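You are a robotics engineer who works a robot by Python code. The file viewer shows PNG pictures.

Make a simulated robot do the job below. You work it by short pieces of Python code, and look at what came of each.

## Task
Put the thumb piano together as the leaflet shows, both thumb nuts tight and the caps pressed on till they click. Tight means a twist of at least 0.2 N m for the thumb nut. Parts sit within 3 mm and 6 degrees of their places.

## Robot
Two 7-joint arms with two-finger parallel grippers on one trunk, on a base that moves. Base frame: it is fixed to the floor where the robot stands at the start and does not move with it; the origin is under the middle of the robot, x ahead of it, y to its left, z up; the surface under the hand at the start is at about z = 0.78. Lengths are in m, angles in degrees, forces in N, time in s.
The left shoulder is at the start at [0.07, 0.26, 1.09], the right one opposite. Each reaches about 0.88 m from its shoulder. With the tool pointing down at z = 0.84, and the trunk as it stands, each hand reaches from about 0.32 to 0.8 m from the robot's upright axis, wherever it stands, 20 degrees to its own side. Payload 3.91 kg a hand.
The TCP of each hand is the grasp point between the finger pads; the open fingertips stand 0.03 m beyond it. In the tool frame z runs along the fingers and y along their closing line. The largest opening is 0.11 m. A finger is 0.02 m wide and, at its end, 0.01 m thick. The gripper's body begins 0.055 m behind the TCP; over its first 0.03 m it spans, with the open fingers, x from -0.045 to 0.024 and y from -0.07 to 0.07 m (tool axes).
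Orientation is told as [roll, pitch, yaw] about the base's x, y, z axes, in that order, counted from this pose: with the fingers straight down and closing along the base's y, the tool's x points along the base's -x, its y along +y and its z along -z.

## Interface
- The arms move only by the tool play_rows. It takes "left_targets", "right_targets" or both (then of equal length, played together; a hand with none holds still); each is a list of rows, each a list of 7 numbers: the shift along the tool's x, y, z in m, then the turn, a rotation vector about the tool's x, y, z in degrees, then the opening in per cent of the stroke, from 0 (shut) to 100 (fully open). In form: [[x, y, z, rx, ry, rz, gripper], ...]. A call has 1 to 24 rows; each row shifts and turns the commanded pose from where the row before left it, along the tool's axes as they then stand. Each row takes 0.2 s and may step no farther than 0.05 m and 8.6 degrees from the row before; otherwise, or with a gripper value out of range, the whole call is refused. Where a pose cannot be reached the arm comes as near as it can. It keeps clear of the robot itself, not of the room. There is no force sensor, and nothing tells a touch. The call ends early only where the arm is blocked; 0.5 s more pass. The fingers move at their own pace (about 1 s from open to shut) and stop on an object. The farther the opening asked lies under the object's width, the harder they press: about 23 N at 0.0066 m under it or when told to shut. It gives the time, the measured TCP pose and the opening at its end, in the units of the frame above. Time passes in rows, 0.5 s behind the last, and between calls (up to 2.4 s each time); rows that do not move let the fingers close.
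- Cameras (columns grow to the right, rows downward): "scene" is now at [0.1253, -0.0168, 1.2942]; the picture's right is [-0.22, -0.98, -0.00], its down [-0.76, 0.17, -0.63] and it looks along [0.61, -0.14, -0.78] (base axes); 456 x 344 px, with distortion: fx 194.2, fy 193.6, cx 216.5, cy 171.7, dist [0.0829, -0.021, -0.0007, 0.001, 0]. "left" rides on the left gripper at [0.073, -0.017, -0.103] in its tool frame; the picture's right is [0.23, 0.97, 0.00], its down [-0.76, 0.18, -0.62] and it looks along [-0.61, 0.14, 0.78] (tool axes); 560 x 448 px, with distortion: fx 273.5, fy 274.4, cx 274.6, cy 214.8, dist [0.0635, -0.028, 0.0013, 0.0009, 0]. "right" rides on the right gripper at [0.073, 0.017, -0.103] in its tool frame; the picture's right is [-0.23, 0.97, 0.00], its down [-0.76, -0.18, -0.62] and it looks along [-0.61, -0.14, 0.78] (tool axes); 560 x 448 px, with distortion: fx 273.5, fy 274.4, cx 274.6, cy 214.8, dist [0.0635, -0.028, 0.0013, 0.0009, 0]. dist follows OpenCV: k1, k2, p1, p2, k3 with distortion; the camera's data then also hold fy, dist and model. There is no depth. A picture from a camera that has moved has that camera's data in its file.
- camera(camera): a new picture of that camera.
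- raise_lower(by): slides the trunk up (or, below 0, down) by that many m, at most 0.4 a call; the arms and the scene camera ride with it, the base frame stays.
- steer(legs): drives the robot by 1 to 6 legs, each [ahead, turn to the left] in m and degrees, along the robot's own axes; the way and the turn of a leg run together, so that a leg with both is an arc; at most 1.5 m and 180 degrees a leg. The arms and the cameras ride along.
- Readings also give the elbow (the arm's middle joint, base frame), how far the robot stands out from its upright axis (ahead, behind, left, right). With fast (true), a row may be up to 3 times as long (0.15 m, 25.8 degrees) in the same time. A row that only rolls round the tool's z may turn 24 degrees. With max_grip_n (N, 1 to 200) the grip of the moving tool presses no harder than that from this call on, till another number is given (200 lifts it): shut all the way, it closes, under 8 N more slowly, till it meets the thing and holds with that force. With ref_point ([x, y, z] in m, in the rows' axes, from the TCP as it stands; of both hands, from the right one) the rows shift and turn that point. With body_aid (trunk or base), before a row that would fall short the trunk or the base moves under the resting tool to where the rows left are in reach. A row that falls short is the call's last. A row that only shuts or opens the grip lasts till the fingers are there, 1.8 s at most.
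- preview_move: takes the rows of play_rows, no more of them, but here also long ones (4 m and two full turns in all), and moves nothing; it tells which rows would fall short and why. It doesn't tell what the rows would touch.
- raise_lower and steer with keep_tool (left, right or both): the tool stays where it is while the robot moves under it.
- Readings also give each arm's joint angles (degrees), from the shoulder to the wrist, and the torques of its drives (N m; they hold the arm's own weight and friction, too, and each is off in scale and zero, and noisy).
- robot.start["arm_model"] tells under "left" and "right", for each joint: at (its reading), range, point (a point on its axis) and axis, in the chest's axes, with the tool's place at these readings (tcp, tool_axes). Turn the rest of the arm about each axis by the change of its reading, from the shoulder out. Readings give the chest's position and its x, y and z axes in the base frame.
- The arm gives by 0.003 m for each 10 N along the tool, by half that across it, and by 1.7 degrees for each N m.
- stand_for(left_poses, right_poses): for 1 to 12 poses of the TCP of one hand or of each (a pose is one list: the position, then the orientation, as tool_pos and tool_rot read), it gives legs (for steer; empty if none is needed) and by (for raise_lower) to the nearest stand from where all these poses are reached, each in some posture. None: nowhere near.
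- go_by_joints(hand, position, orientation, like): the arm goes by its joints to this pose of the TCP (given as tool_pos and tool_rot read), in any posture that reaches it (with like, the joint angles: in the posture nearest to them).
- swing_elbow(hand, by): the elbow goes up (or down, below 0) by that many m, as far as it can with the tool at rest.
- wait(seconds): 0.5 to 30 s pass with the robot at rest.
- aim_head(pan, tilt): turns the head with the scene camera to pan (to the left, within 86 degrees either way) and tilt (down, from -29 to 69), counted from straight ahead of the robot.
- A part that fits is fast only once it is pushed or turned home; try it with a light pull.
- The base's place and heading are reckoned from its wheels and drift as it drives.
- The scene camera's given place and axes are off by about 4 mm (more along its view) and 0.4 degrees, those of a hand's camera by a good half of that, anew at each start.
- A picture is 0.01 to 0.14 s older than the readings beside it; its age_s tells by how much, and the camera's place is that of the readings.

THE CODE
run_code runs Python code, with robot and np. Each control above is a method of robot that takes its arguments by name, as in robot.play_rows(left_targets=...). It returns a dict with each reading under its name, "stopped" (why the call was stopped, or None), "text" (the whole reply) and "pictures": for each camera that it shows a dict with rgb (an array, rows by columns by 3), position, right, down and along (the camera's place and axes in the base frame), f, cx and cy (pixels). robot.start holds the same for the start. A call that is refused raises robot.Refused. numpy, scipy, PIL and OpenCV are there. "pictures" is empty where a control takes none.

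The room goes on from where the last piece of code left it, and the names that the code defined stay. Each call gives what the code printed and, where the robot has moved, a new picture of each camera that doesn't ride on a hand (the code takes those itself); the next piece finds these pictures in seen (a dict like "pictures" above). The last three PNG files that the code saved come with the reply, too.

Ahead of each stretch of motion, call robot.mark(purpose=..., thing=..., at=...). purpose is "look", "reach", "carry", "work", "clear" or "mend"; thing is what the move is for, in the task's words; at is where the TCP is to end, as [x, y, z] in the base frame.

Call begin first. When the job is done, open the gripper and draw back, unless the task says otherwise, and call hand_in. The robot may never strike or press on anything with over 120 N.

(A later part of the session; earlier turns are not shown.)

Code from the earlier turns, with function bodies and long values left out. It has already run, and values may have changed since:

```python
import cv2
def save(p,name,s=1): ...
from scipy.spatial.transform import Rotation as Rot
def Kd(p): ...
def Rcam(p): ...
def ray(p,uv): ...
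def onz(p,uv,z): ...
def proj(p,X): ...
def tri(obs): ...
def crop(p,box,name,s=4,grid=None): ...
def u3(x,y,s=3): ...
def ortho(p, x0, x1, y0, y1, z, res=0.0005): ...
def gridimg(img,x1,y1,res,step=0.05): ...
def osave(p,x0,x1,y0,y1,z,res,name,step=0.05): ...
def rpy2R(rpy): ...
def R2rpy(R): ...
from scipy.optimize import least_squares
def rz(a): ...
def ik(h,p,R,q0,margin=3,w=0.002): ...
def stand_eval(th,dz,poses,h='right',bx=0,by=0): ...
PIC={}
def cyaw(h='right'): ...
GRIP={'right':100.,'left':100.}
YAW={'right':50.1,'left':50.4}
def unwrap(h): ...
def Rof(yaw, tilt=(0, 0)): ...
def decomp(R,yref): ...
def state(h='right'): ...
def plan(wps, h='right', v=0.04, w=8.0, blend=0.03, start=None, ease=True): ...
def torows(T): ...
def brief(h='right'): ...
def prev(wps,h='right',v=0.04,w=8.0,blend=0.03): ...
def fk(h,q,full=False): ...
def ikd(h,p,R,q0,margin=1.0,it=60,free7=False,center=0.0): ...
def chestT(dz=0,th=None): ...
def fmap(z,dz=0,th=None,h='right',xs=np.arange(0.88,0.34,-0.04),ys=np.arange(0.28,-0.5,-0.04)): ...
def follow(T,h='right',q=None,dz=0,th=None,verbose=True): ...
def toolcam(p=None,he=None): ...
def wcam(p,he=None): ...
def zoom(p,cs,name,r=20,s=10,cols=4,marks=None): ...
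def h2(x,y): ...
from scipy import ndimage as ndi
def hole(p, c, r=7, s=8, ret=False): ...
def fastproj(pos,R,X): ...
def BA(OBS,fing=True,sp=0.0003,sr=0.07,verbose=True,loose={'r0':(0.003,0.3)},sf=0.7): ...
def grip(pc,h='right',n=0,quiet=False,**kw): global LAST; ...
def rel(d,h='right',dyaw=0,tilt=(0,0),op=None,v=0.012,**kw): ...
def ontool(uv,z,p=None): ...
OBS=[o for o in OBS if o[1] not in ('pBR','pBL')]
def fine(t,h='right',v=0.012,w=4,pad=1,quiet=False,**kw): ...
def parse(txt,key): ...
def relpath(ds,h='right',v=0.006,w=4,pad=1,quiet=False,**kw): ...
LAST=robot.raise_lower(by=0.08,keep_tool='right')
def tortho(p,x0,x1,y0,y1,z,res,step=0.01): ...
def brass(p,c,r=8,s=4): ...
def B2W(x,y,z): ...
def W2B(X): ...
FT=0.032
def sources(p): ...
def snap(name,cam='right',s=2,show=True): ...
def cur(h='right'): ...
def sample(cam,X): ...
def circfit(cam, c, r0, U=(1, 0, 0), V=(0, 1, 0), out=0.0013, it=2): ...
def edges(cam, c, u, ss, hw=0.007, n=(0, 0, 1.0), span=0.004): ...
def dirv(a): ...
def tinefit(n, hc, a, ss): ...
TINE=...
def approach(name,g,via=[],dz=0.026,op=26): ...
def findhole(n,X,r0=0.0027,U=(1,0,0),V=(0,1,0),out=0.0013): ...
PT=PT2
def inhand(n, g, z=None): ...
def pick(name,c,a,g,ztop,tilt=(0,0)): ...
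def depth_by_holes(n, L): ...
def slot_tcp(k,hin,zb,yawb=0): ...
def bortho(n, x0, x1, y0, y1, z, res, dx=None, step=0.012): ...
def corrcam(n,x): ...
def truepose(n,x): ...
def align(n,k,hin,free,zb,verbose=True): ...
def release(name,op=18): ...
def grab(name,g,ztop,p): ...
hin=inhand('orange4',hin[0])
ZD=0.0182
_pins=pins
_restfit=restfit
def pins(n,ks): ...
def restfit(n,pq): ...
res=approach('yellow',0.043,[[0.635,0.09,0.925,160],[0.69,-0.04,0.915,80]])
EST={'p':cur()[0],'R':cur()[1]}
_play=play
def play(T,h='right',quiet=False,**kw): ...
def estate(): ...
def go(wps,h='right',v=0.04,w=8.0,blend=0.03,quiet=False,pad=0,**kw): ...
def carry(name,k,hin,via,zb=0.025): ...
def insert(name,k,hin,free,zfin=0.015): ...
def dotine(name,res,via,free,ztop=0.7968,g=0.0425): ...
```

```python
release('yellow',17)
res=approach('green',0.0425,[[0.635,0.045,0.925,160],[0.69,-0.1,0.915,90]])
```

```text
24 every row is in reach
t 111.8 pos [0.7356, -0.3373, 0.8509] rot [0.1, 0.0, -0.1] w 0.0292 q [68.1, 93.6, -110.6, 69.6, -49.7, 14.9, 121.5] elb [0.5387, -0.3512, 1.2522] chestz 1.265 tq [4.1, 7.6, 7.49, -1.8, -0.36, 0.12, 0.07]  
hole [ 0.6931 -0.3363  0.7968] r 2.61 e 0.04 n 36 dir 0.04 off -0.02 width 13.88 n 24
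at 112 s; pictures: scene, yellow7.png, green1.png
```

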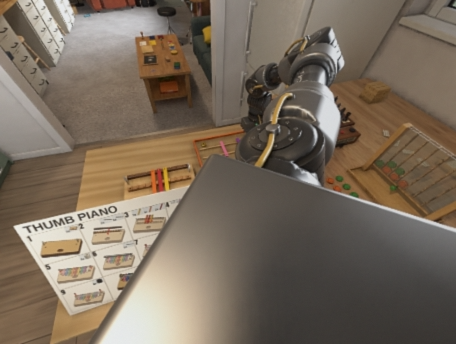

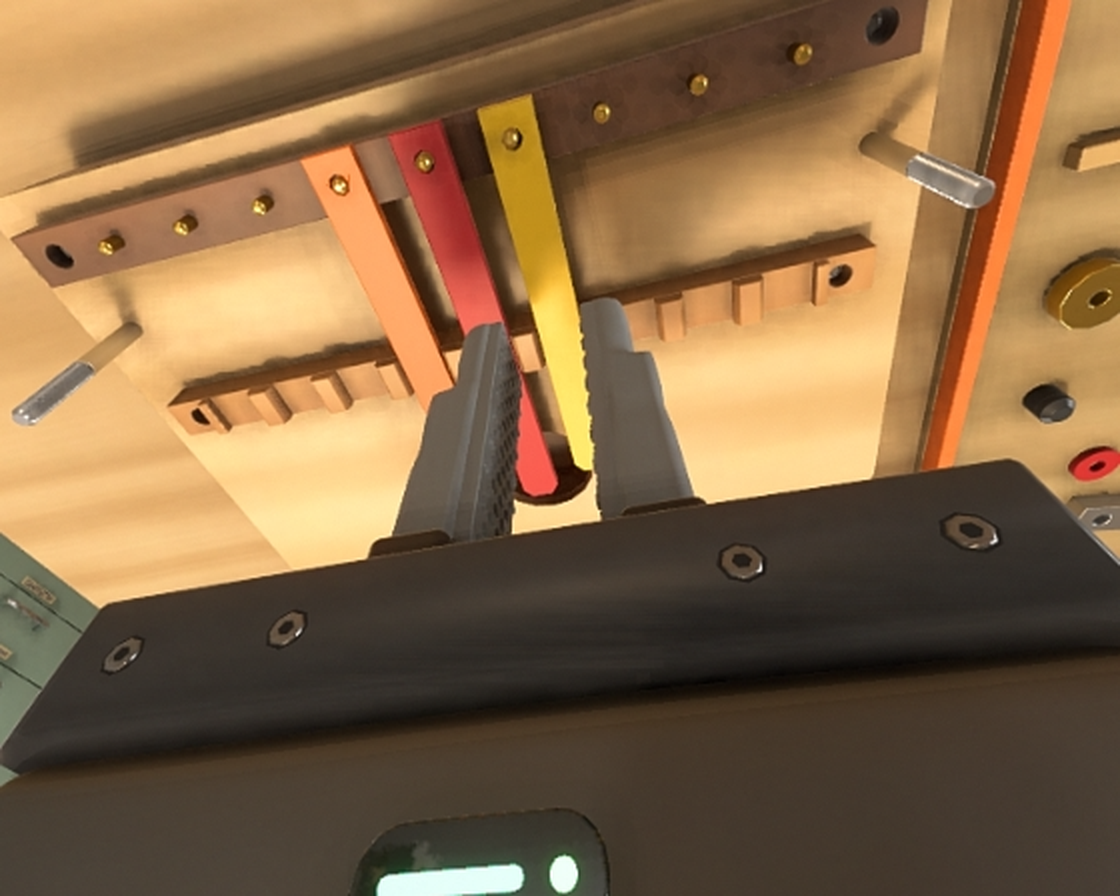

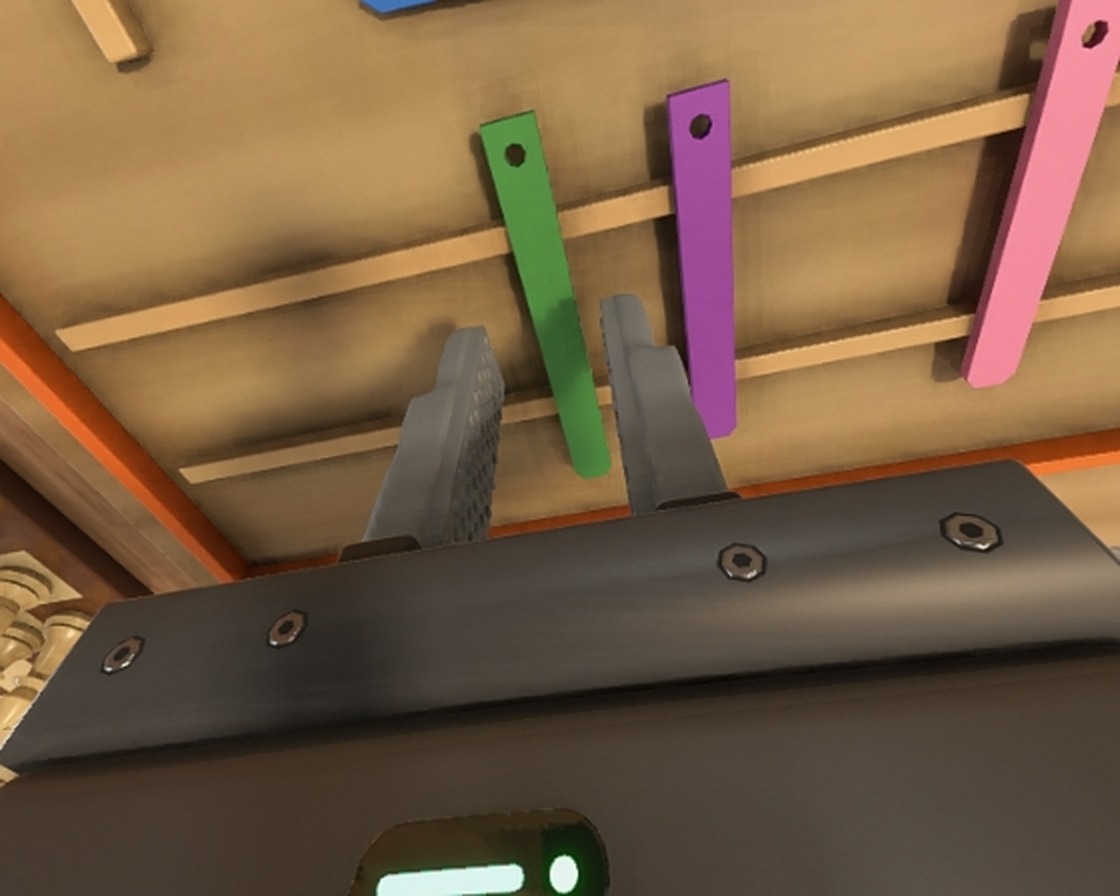

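```python
def brass2(p,c,r=8,s=4):
    if isinstance(p,str): p=PIC[p]
    n=2*r*s+1;M=np.float32([[1/s,0,c[0]-r],[0,1/s,c[1]-r]])
    im=cv2.warpAffine(p['rgb'].astype(np.float32),M,(n,n),flags=cv2.INTER_CUBIC|cv2.WARP_INVERSE_MAP,borderMode=cv2.BORDER_REPLICATE)
    yy,xx=np.mgrid[:n,:n];d=np.hypot(xx-r*s,yy-r*s)/s
    G=np.minimum(im[...,0],im[...,1])-im[...,2]*0.6;bg=np.median(G[(d>r*0.8)&(d<r)]);top=np.percentile(G[d<r*0.6],80)
    if top-bg<20: return None
    m=ndi.binary_fill_holes((G>max(bg+0.45*(top-bg),0.55*top))&(d<r*0.95));lab,k=ndi.label(m)
    ids=lab[d<r*0.45];ids=ids[ids>0]
    if len(ids)==0: return None
    m=lab==np.bincount(ids).argmax();pts=np.c_[xx[m],yy[m]].astype(np.int32);mm=np.zeros((n,n),np.uint8);cv2.fillConvexPoly(mm,cv2.convexHull(pts),1);m=mm>0
    return np.array([xx[m].mean()/s+c[0]-r,yy[m].mean()/s+c[1]-r])
LM={'hL':(0,0.116,0.012),'hR':(0,-0.116,0.012)}
def lmpos(k): return B2W(*LM[k]) if k in LM else B2W(0,0.024*k,ZD)
def pins(n,ks):
    w=wcam(n);out={}
    for k in ks:
        X=lmpos(k);uv=proj(w,X)
        if not np.all(np.abs(uv-[280,224])<[266,210]): continue
        if k in LM:
            c=X
            for out_ in (0.0022,0.0012): c,r,e,m=circfit(w,c,0.0036,out=out_)
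            if abs(r-3.6)<0.4: out[k]=proj(w,c)
        else:
            dep=(X-w['position'])@w['along'];r=int(round(0.0042/dep*273))+1;c=brass2(n,uv,r)
            if c is not None: c=brass2(n,c,r)
            if c is not None: out[k]=c
    return out
def restfit(n,pq):
    ks=list(pq);P_=np.array([lmpos(k) for k in ks]);uv=np.array([pq[k] for k in ks]);w=wcam(n);R=Rcam(w);tp=PIC[n]['tp']
    def f(x):
        Rz_=rz(x[3]);return np.r_[((fastproj(tp+x[:3]/1000+Rz_@(w['position']-tp),Rz_@R,P_)-uv)/0.4).ravel(),(x[:3]-[0.3,0.2,-0.5])/1.0,(x[3]+0.15)/0.2]
    s=least_squares(f,np.zeros(4),loss='soft_l1');return s.x,(s.fun[:-4]*0.4).std()
for n,free in [('red7',[-4,-3,-2,-1,1,2,3,4]),('orange7',[-3,-2,-1,2,3,4]),('yellow7',[-4,-3,-2,2,3,4]),('yellow6',[-4,-3,-2,2,3,4]),('orange6',[-3,-2,-1,2,3,4])]:
    x,e=restfit(n,_pins(n,free,ZD));pq=pins(n,free+[0,'hL','hR']);x2,e2=restfit(n,pq);w=corrcam(n,x)
    print(n,x.round(2),x2.round(2),round(e2,2),{k:((W2B(onz(w,c,lmpos(k)[2]))-W2B(lmpos(k)))[:2]*1000).round(1).tolist() for k,c in pq.items()})
```

```text
red7 [ 0.06  0.2  -0.09 -0.15] [ 0.01  0.21  0.02 -0.13] 0.3 {-4: [-0.0, 0.1], -3: [0.1, -0.0], -2: [0.0, 0.0], -1: [0.1, 0.1], 1: [0.1, -0.0], 2: [0.2, -0.2], 3: [-0.0, -0.1], 4: [0.1, -0.1], 0: [0.6, -0.3], 'hL': [0.1, 0.1]}
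orange7 [ 1.08  0.77 -0.31 -0.13] [ 0.99  0.75 -0.28 -0.17] 0.31 {-2: [0.0, 0.0], -1: [0.1, 0.1], 2: [0.1, -0.0], 3: [0.1, -0.2], 4: [-0.0, 0.0], 0: [0.5, 0.1], 'hL': [-0.1, 0.3]}
yellow7 [ 0.32  0.44  0.1  -0.1 ] [ 0.26  0.47  0.28 -0.08] 0.28 {-4: [0.0, 0.0], -3: [0.1, 0.1], -2: [0.1, -0.0], 2: [0.1, -0.1], 3: [0.0, -0.2], 4: [0.1, -0.2], 0: [0.5, -0.4], 'hL': [0.0, -0.0]}
yellow6 [ 1.19  1.23 -0.38 -0.1 ] [ 1.13  1.25 -0.25 -0.07] 0.21 {-4: [0.0, -0.0], -3: [0.0, 0.0], -2: [0.1, 0.0], 2: [0.0, -0.1], 3: [0.1, -0.2], 0: [0.4, -0.2], 'hR': [0.0, -0.0]}
orange6 [ 0.24  0.02 -0.43 -0.1 ] [ 0.2  -0.02 -0.32 -0.1 ] 0.32 {-3: [-0.0, 0.0], -2: [0.1, 0.1], -1: [0.1, 0.1], 2: [0.1, -0.0], 3: [0.1, -0.1], 4: [-0.0, -0.1], 0: [0.5, 0.1], 'hL': [0.0, 0.2]}
at 112 s; pictures: none, as the robot has not moved
```

```python
d=dotine('green',res,[[0.69,-0.1,0.92,85]],[-2,0,3,4,'hL'])
```

```text
at grasp [ 0.7363 -0.3356  0.8266] [ 0.03  0.03 -0.  ] err [0.7 0.7 1.1] tq [4.35, 8.35, 6.85, -2.6, -0.13, 0.22, 0.13]
dz -1.1
w 0.0129
in hand: hole [43.48 -0.44 28.7 ] r 2.65 e 0.05 mid 0.0 slope 0.25 width 14.10
20 every row is in reach
in hand: hole [43.4  -0.37 28.7 ] r 2.62 e 0.05 mid 0.04 slope -0.72 width 14.15
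fit [ 0.39  1.11 -0.37 -0.12] rms 0.44 hole [ 0.76  2.45 24.57] bridge [-62.23   3.33  24.53] tip z 25.2 move [-0.79 -2.63 -3.37] dyaw 0.12
fit [ 0.45  0.6  -0.07 -0.12] rms 0.37 hole [ 0.48 -0.26 21.55] bridge [-62.52   0.08  21.56] tip z 22.3 move [-0.47  0.44 -0.35] dyaw -0.37
in hand: hole [43.43 -0.35 28.7 ] r 2.66 e 0.06 mid 0.19 slope 0.15 width 14.50
[17.19, -0.48, 9.83, 0.4, -0.12, 0.41, 0.09]
fit [ 0.17  0.73 -0.48 -0.1 ] rms 0.32 hole [ 0.33 -0.2  15.66] bridge [-62.66   0.61  15.7 ] tip z 16.4 move [-0.33  0.06 -0.66] dyaw 0.06
at 123 s; pictures: scene, green6.png, a.png
```

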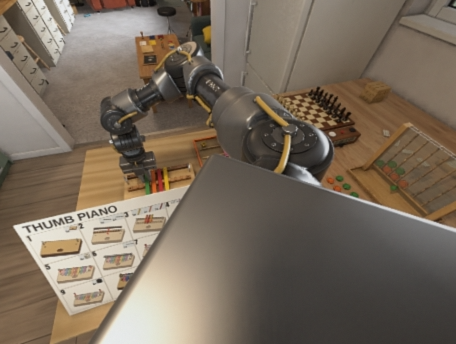

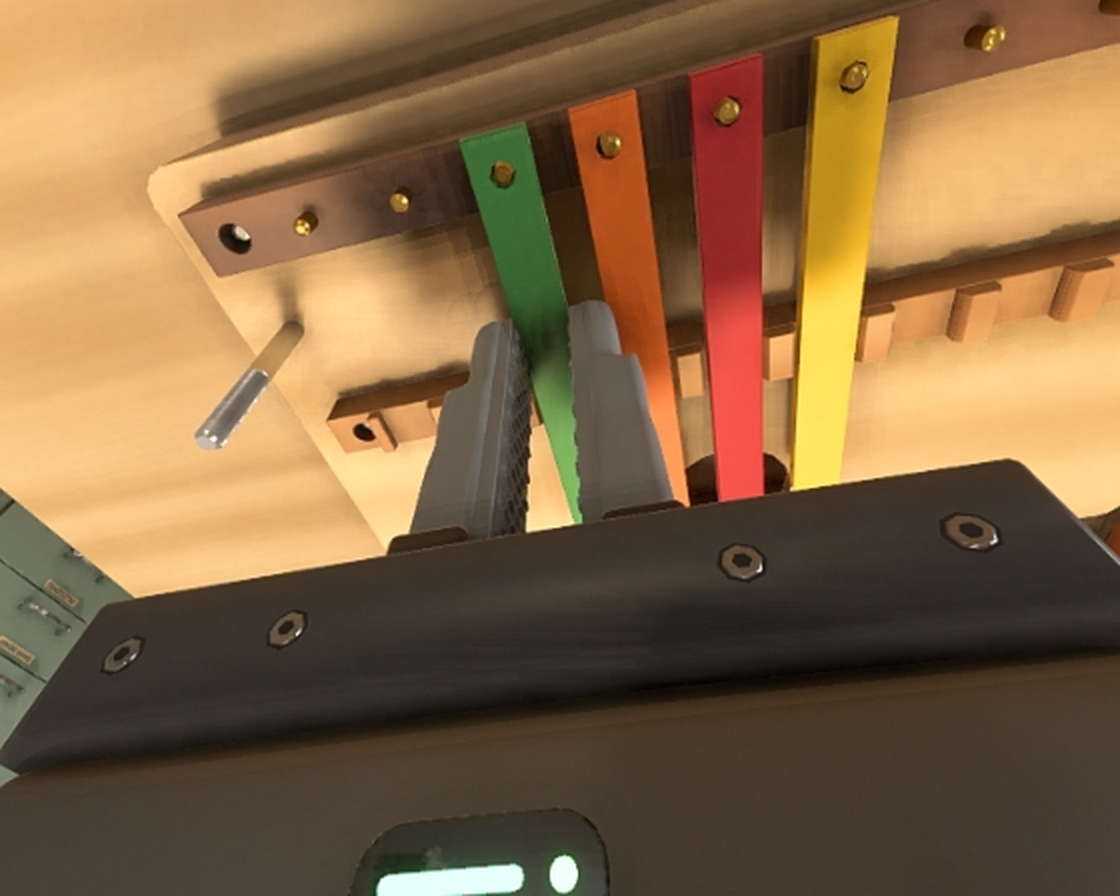

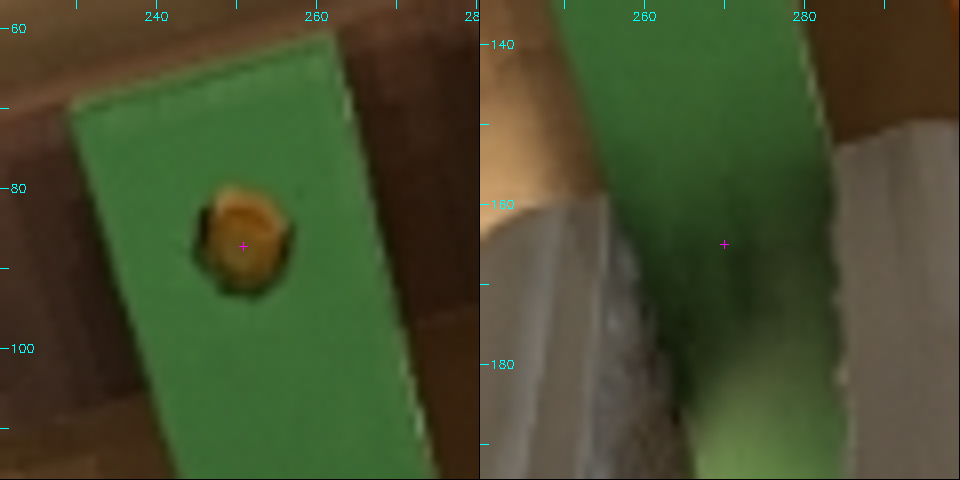

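```python
release('green',17)
TINE['teal']=([0.6486,-0.2135,0.7888],171,-2)
res=approach('teal',0.039,[[0.617,0.12,0.925,178],[0.615,-0.08,0.92,173]],op=24)
osave(wcam('teal1'),0.52,0.68,-0.27,-0.13,0.7888,0.0002,'a.png',0.01)
```

```text
12 every row is in reach
t 127.5 pos [0.6113, -0.2066, 0.8446] rot [0.1, -0.2, 171.0] w 0.0261 q [85.1, 97.5, -122.0, 109.3, -54.7, -10.7, -22.6] elb [0.5209, -0.3724, 1.2459] chestz 1.2636 tq [3.04, 0.2, 8.48, 1.67, -0.12, 0.35, 0.12]  
hole [ 0.6491 -0.2138  0.7888] r 2.59 e 0.06 n 36 dir 170.50 off 0.02 width 13.30 n 23
at 128 s; pictures: scene, green7.png, teal1.png, a.png
```

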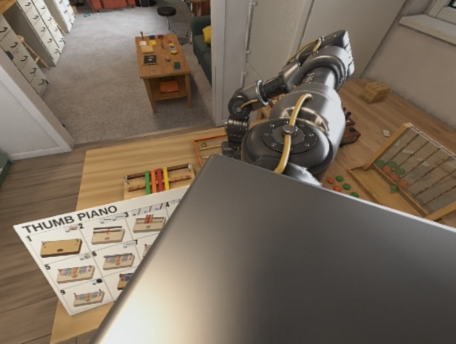

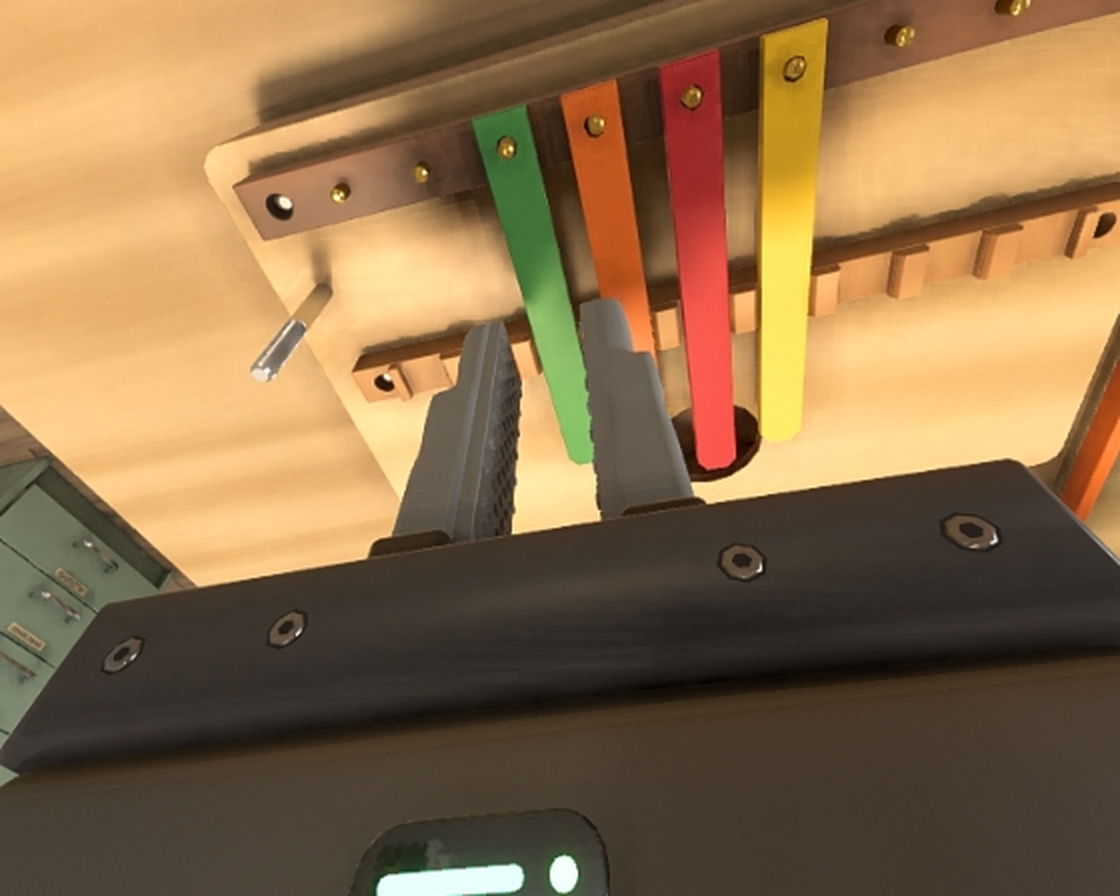

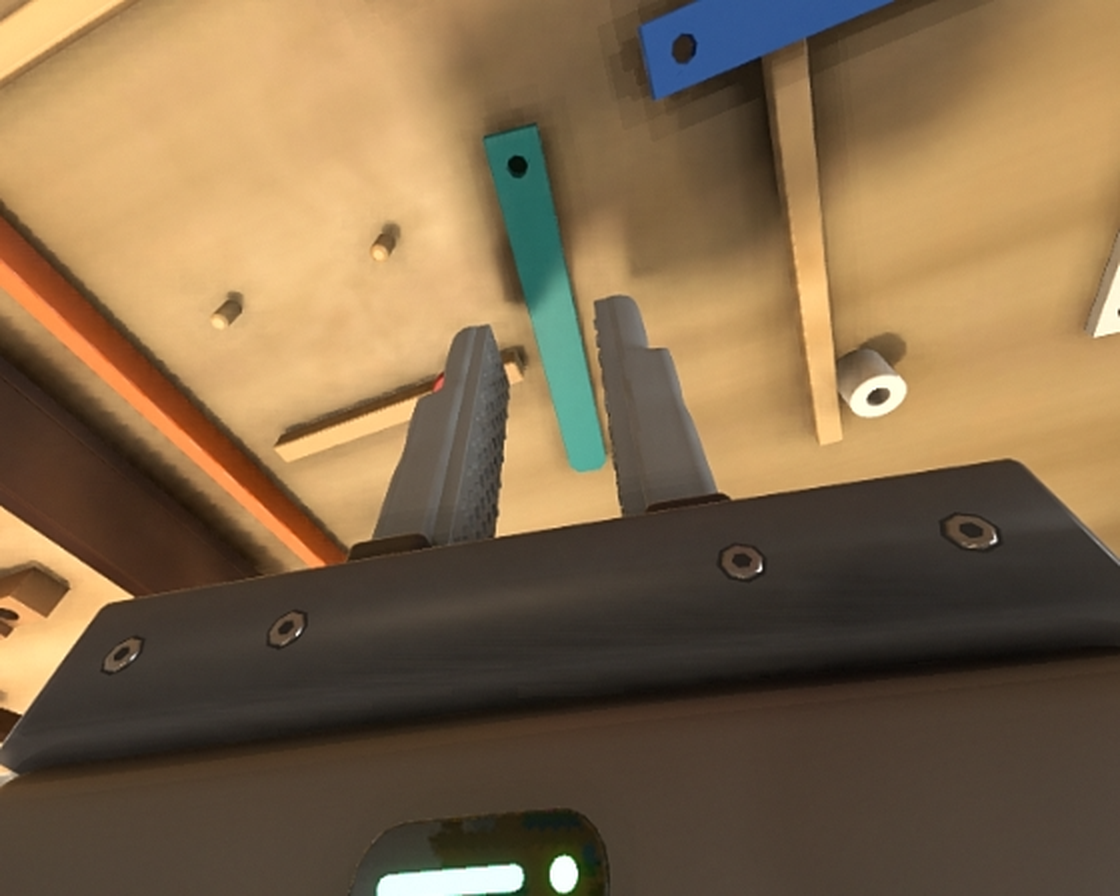

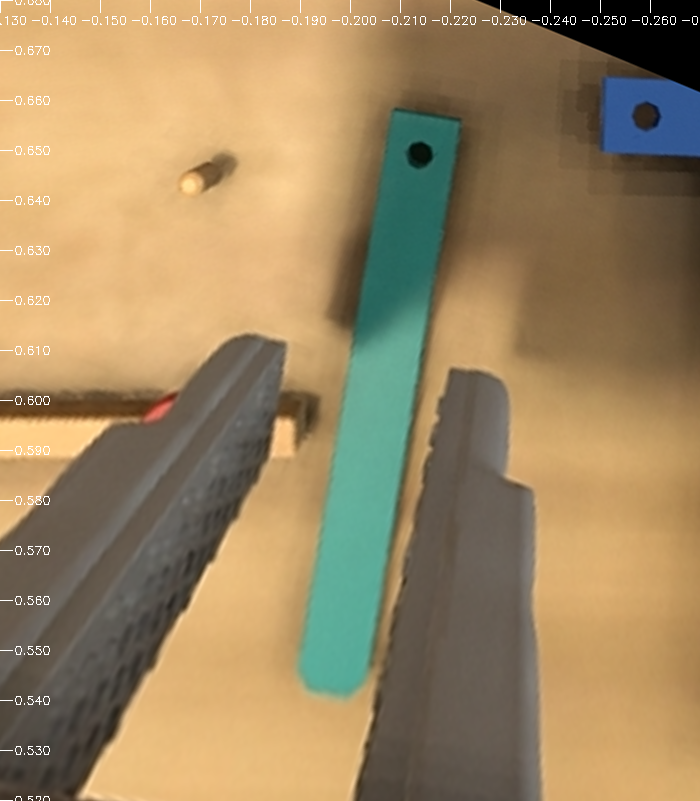

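```python
d=dotine('teal',res,[[0.612,-0.12,0.92,174]],[-4,-3,0,2,3,'hR'],ztop=0.7888,g=0.039)
```

```text
at grasp [ 0.6096 -0.2074  0.8167] [ -0.11   0.3  170.47] err [-1.   0.  -0.8] tq [3.46, 1.08, 8.16, 0.91, -0.18, 0.25, 0.12]
dz 0.78
w 0.013
in hand: hole [39.45 -0.27 28.7 ] r 2.61 e 0.06 mid 0.05 slope -0.0 width 14.05
11 every row is in reach
in hand: hole [39.37 -0.28 28.7 ] r 2.64 e 0.05 mid 0.02 slope -0.37 width 13.95
fit [ 0.28  1.11 -0.46 -0.01] rms 0.13 hole [-1.34 -0.96 25.92] bridge [-64.34  -0.25  25.84] tip z 26.6 move [ 1.35  0.87 -4.72] dyaw -0.04
fit [ 0.21  0.72 -0.66 -0.05] rms 0.25 hole [ 0.95  0.24 20.61] bridge [-62.05   0.93  20.6 ] tip z 21.3 move [-0.95 -0.29  0.59] dyaw -0.05
in hand: hole [39.42 -0.2  28.7 ] r 2.67 e 0.05 mid -0.01 slope -0.3 width 14.18
[13.67, 0.26, 10.59, 1.36, -0.33, 0.15, 0.18]
fit [-0.28  0.04 -0.4  -0.03] rms 0.17 hole [-0.21  0.77 16.13] bridge [-63.2    1.51  16.09] tip z 16.8 move [ 0.2  -0.86 -1.13] dyaw -0.01
at 135 s; pictures: scene, teal6.png, a.png
```

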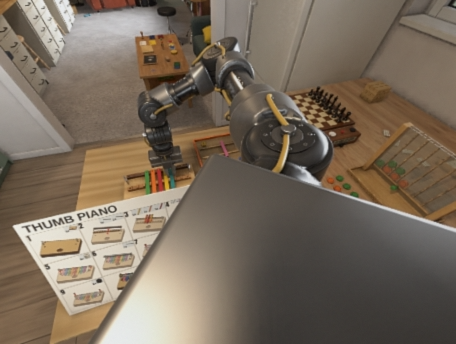

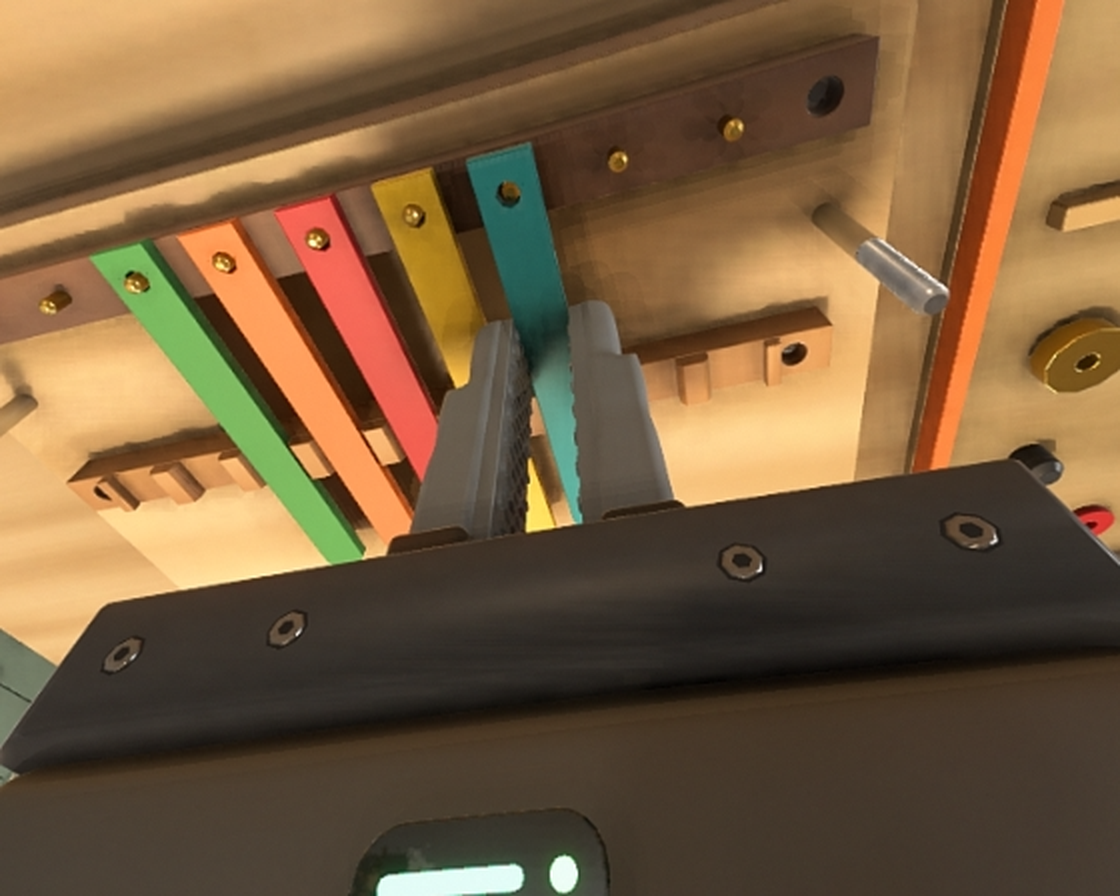

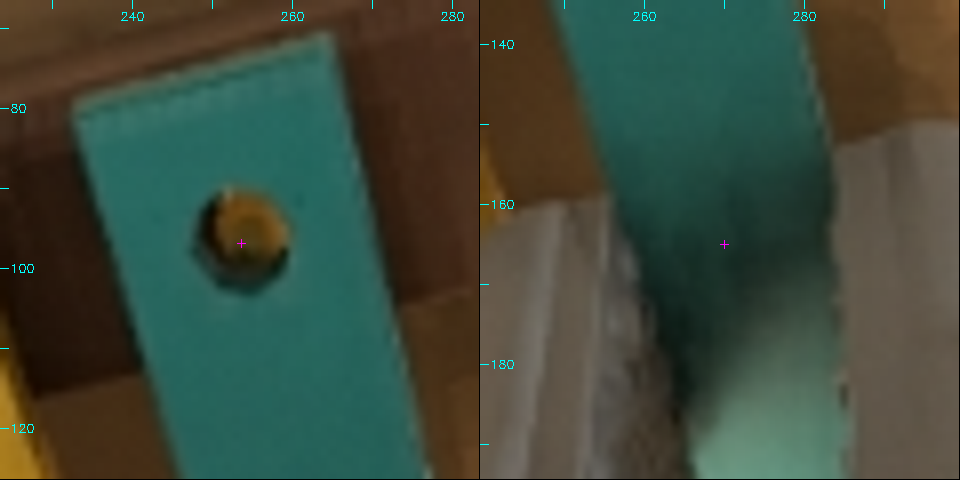

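```python
relpath([[0.0002,-0.0008,-0.001]],pad=1,quiet=True)
release('teal',17)
OBS.append(('teal1','blueH',findhole('teal1',PT['blueH'])[0]));OBS.append(('teal1','tealH',findhole('teal1',np.array([0.6491,-0.2138,0.7888]))[0]));OBS.append(('teal1','sp1',hole('teal1',h2(877,396),9)))
for f in ['blueH','purpH','pinkH','yelH']: OBS.append(('yellow1',f,findhole('yellow1',PT[f])[0]))
he2,PT2,DD2=BA(OBS,sp=0.0005,sr=0.07,verbose=False)
for k in ['blueH','tealH','purpH','pinkH','sp1','whiteH','sp2','wash1','nut2']: print(k,PT2[k])
for z in [0.7888,0.7895]: print(onz(wcam('red1'),[h2(27,82),h2(23,97),h2(49,136),h2(76,142)],z))
osave(wcam('red1'),0.63,0.68,-0.38,-0.24,0.794,0.00012,'a.png',0.01)
```

```text
blueH [ 0.6582 -0.2577  0.799 ]
tealH [ 0.6489 -0.2139  0.7889]
purpH [ 0.6978 -0.2902  0.7967]
pinkH [ 0.6998 -0.2041  0.7973]
sp1 [ 0.5471 -0.2926  0.8007]
whiteH [ 0.5422 -0.3665  0.7892]
sp2 [ 0.8024 -0.3912  0.8008]
wash1 [ 0.594  -0.1701  0.7968]
nut2 [ 0.8033 -0.1174  0.7958]
[[ 0.6471 -0.3595  0.7888]
 [ 0.6496 -0.3629  0.7888]
 [ 0.6585 -0.3633  0.7888]
 [ 0.6612 -0.3577  0.7888]]
[[ 0.6472 -0.3589  0.7895]
 [ 0.6496 -0.3624  0.7895]
 [ 0.6585 -0.3628  0.7895]
 [ 0.6612 -0.3571  0.7895]]
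at 137 s; pictures: scene, teal7.png, a.png
```

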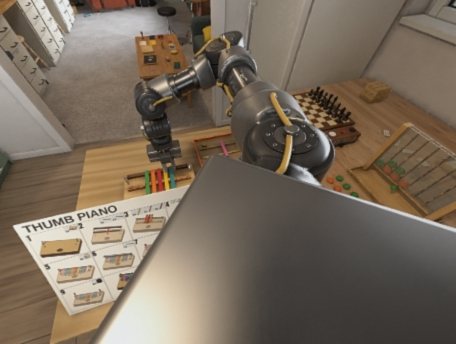

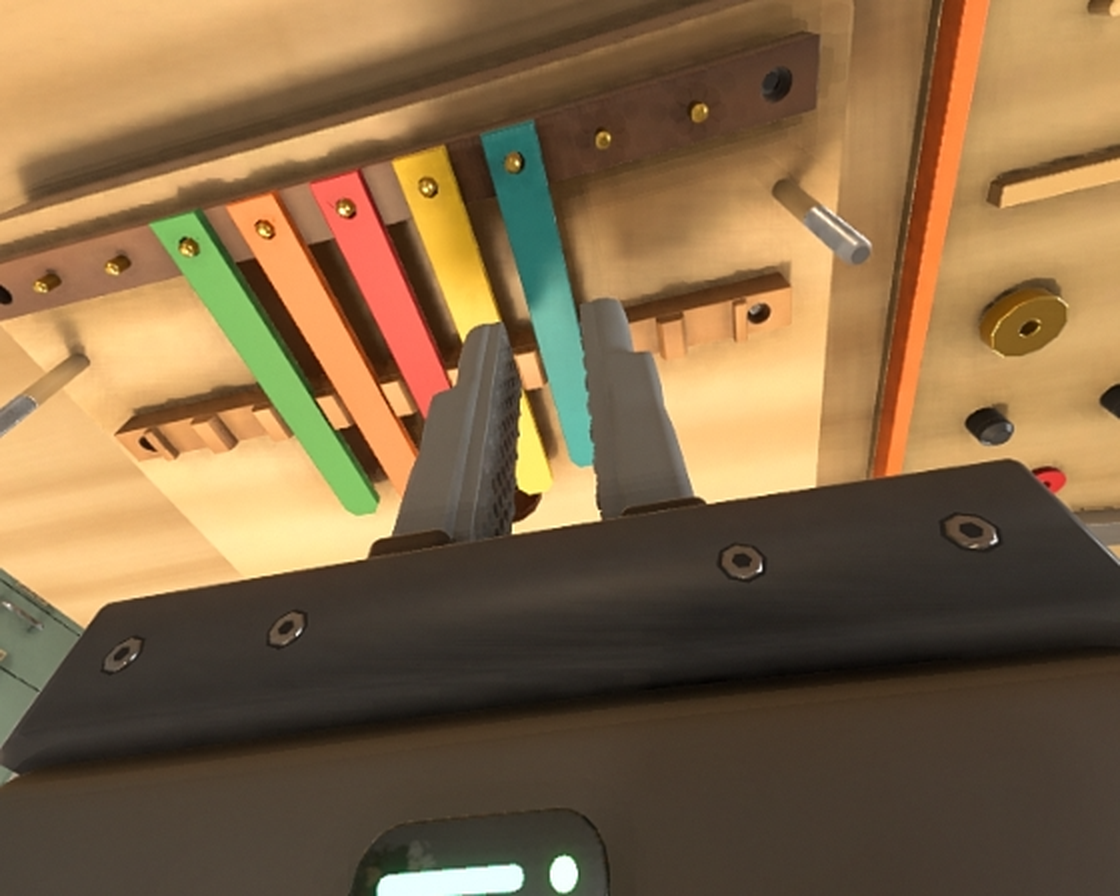

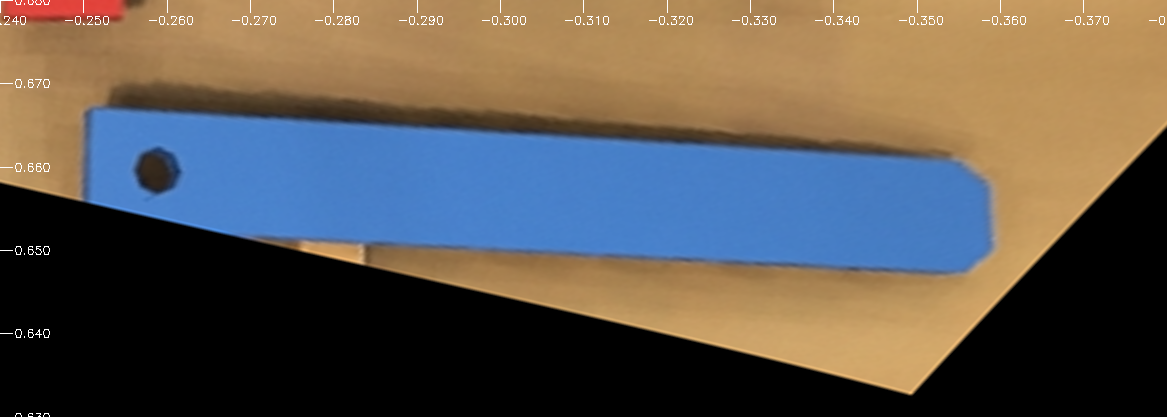

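```python
ab=267.2;sl=5.5;tb=sl*np.array([-np.sin(np.radians(ab)),np.cos(np.radians(ab))]);Rb=Rof(ab,tb);print(Rb)
hb=np.array([0.6582,-0.2577,0.799]);tg=hb-Rb@np.array([0.043,0,FT-0.0033])
robot.mark(purpose='reach',thing='blue tine',at=list(tg))
t1=tg-Rb[:,2]*0.046;t2=tg-Rb[:,2]*0.026
wp=[[0.625,0.03,0.925,185],[0.65,-0.14,0.915,230],[*t1,ab,*tb,24],[*t2]]
r=prev(wp,blend=0.05)
if 'every row' in r['text']:
    go(wp,blend=0.05);p=snap('blue1')
    Rt=rpy2R(p['tr']);X=Rt.T@(hb-p['tp']);print(X)
    t=toolcam(p);c=ontool(hole('blue1',proj(t,X),11),X[2]);c,r_,e,k=circfit(t,c,0.0027);print(c,r_)
    E=edges(t,c,[-1,0,0],np.arange(0.006,0.1,0.006),n=(0,0,-1.));print(np.c_[E[:,0],(E[:,1]+E[:,2])/2,E[:,1]-E[:,2]].T*1000)
```

```text
[[ 0.0486  0.9988  0.0047]
 [ 0.9942 -0.0488  0.0957]
 [ 0.0958  0.     -0.9954]]
13 every row is in reach
t 140.4 pos [0.6554, -0.3078, 0.8507] rot [0.1, 5.6, -92.6] w 0.0259 q [86.5, 105.7, -123.2, 90.9, -49.9, 4.7, -141.9] elb [0.478, -0.41, 1.2556] chestz 1.2668 tq [0.47, 0.38, 9.61, 0.48, -0.02, 0.27, 0.08]  
[ 0.0443 -0.0004  0.0563]
[ 0.0445 -0.0002  0.0563] 2.6760367171190316
[[ 6.    12.    18.    24.    30.    36.    42.    48.    54.    60.    66.    72.    78.    84.    90.    96.   ]
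 [ 0.1    0.025 -0.1   -0.1   -0.225 -0.25  -0.375 -0.375  0.85  -0.575 -0.6   -0.675 -0.7   -0.825 -0.9   -0.975]
 [13.6   13.65  13.6   13.6   13.45  13.6   13.45  13.25  10.5   13.65  13.6   13.45  13.3   13.45  13.2   13.45 ]]
at 140 s; pictures: scene, blue1.png
```

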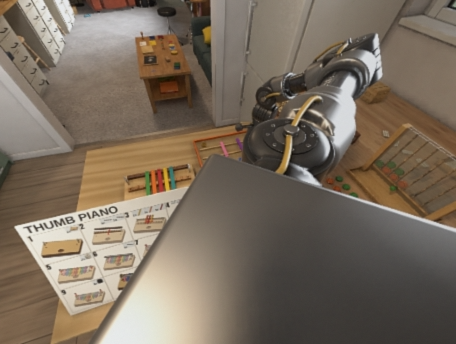

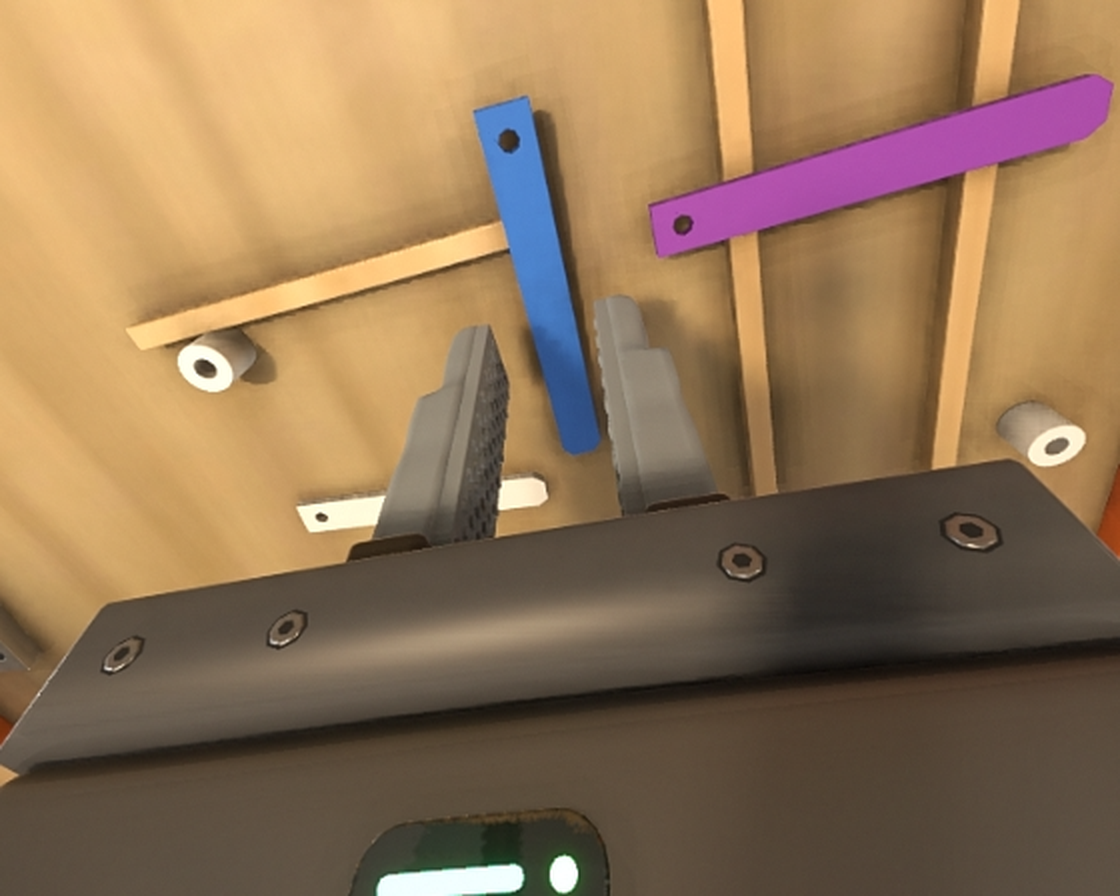

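```python
p=PIC['blue1'];Rt=rpy2R(p['tr']);s=state();d=Rt@np.array([0.0015,-0.00056,0.0276])
dl=Rt@np.array([0.0015,-0.00056,0.018])
relpath([[*dl,-0.68,0,0,22],[*d,-0.68,0,0,22]],v=0.012,quiet=True)
p=snap('blue2');Rt=rpy2R(p['tr']);X=Rt.T@(hb-p['tp']);print(X,LAST['right_joint torques'])
print(depth_by_holes('blue2',[PT2['blueH'],PT2['purpH']]))
```

```text
[0.0418 0.0002 0.028 ] [1.68, 0.97, 7.93, -0.99, 0.09, 0.42, 0.19]
(array([-0.1 , -0.  ,  0.41, -0.  ]), np.float64(0.03))
at 142 s; pictures: scene, blue2.png
```

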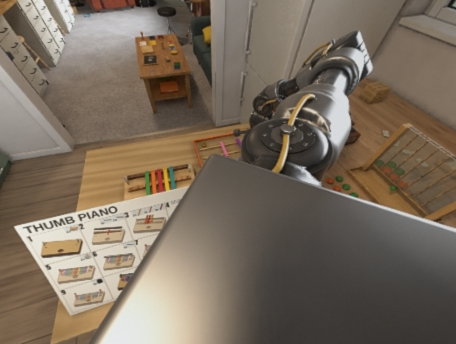

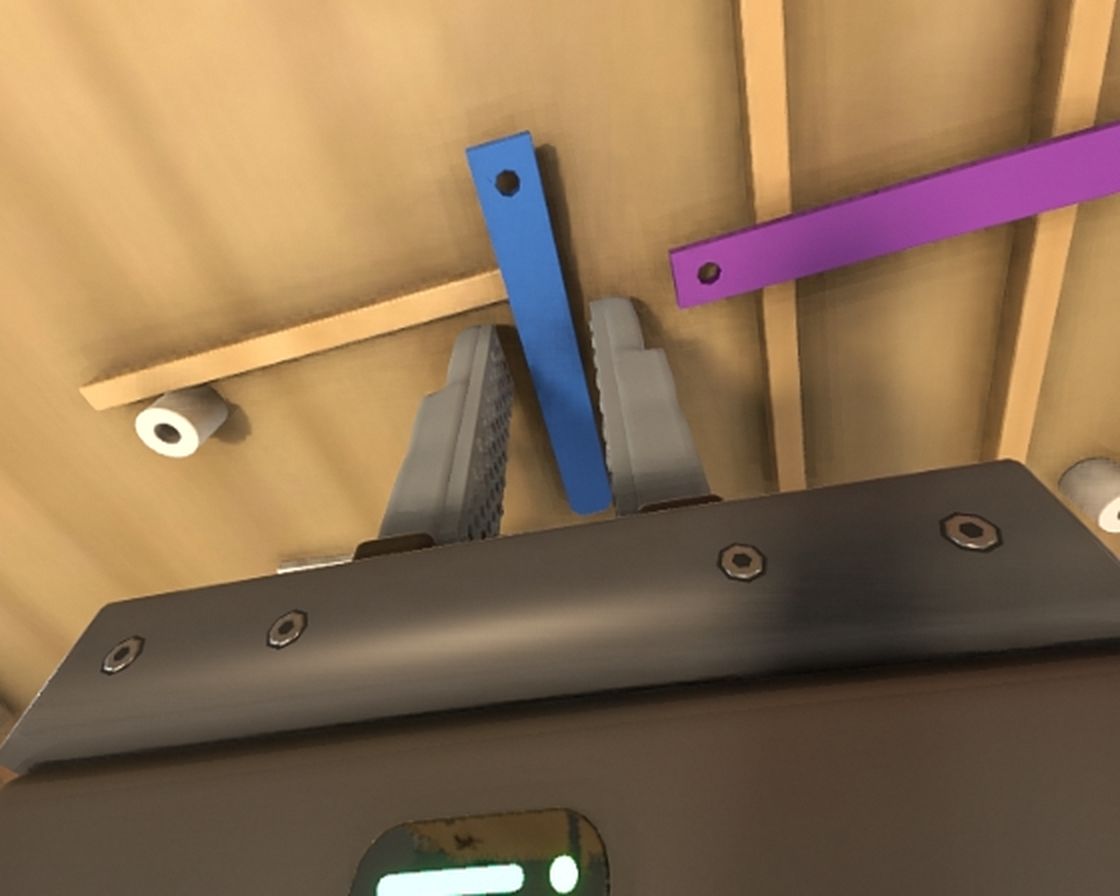

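```python
grip(0,quiet=True);print(LAST['right_gripper_width'])
snap('blue3',show=False);hin=inhand('blue3',0.042,0.0284)
if 0.011<LAST['right_gripper_width']<0.015 and carry('blue',3,hin,[[0.65,-0.12,0.92,225,0,0]]):
    h4=inhand('blue4',hin[0],0.0284)
    if np.linalg.norm(h4-hin)<0.0008: d=insert('blue',3,h4,[0,2,4,'hL'])
```

```text
0.0132
in hand: hole [41.6  -0.02 28.4 ] r 2.67 e 0.03 mid 0.02 slope -0.18 width 13.90
16 every row is in reach
in hand: hole [41.6   0.02 28.4 ] r 2.66 e 0.06 mid -0.1 slope -0.02 width 14.00
fit [-0.16 -0.43  0.68 -0.19] rms 0.38 hole [ 1.44  0.62 23.2 ] bridge [-61.55   1.34  22.99] tip z 23.5 move [-1.45 -0.69 -2.  ] dyaw -0.03
fit [-0.77  0.28  0.7  -0.13] rms 0.41 hole [ 0.19  0.14 21.71] bridge [-62.81   0.79  21.46] tip z 21.9 move [-0.19 -0.17 -0.51] dyaw -0.10
in hand: hole [41.52 -0.16 28.7 ] r 2.72 e 0.07 mid -0.07 slope 0.08 width 14.10
[18.01, 0.18, 10.25, 0.93, -0.38, 0.19, 0.1]
fit [-0.06  0.31  0.42 -0.1 ] rms 0.55 hole [ 0.33 -0.87 16.12] bridge [-62.67  -0.32  15.9 ] tip z 16.4 move [-0.32  0.91 -1.12] dyaw -0.18
at 148 s; pictures: scene, blue6.png, a.png
```

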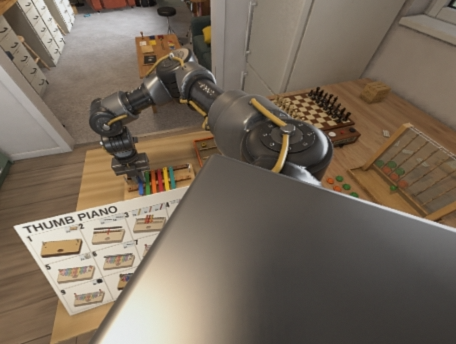

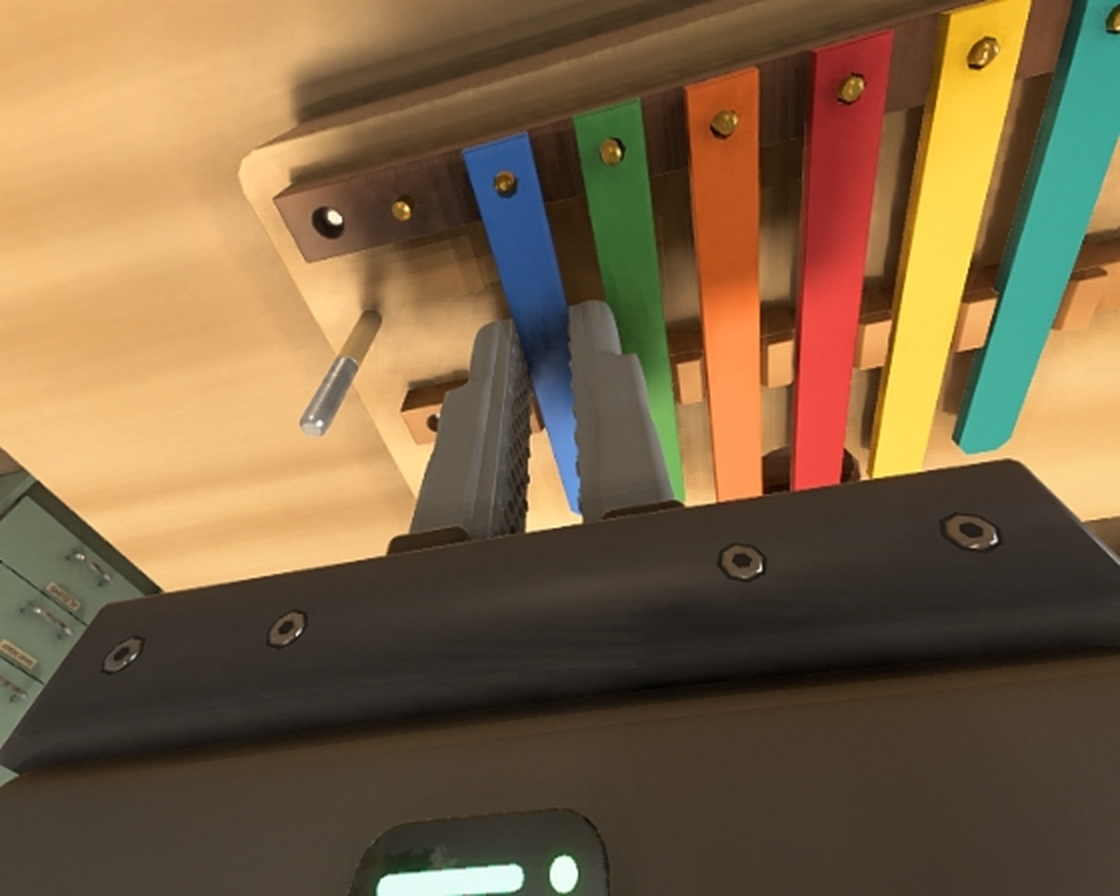

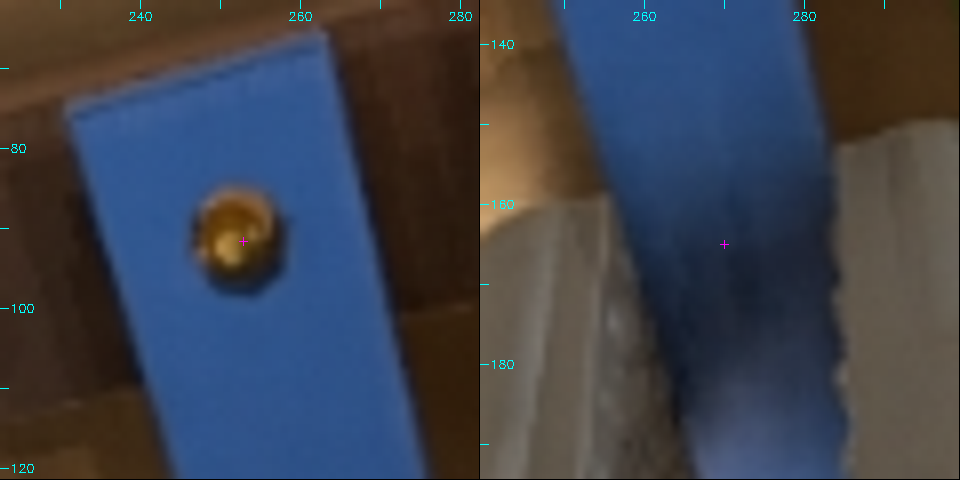

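```python
relpath([[0,0.0005,-0.0007]],pad=1,quiet=True)
release('blue',17)
res=approach('purple',0.0425,[[0.63,0.135,0.925,160],[0.69,-0.06,0.915,85]])
```

```text
24 every row is in reach
t 155.9 pos [0.7393, -0.2917, 0.8508] rot [0.1, -0.1, -0.1] w 0.029 q [70.5, 91.6, -108.1, 73.4, -53.6, 10.6, 125.7] elb [0.5445, -0.3448, 1.2459] chestz 1.2627 tq [5.18, 6.6, 8.4, -1.22, -0.24, 0.05, 0.11]  
hole [ 0.6986 -0.29    0.7968] r 2.69 e 0.06 n 36 dir 0.19 off -0.11 width 13.60 n 23
at 156 s; pictures: scene, blue7.png, purple1.png
```

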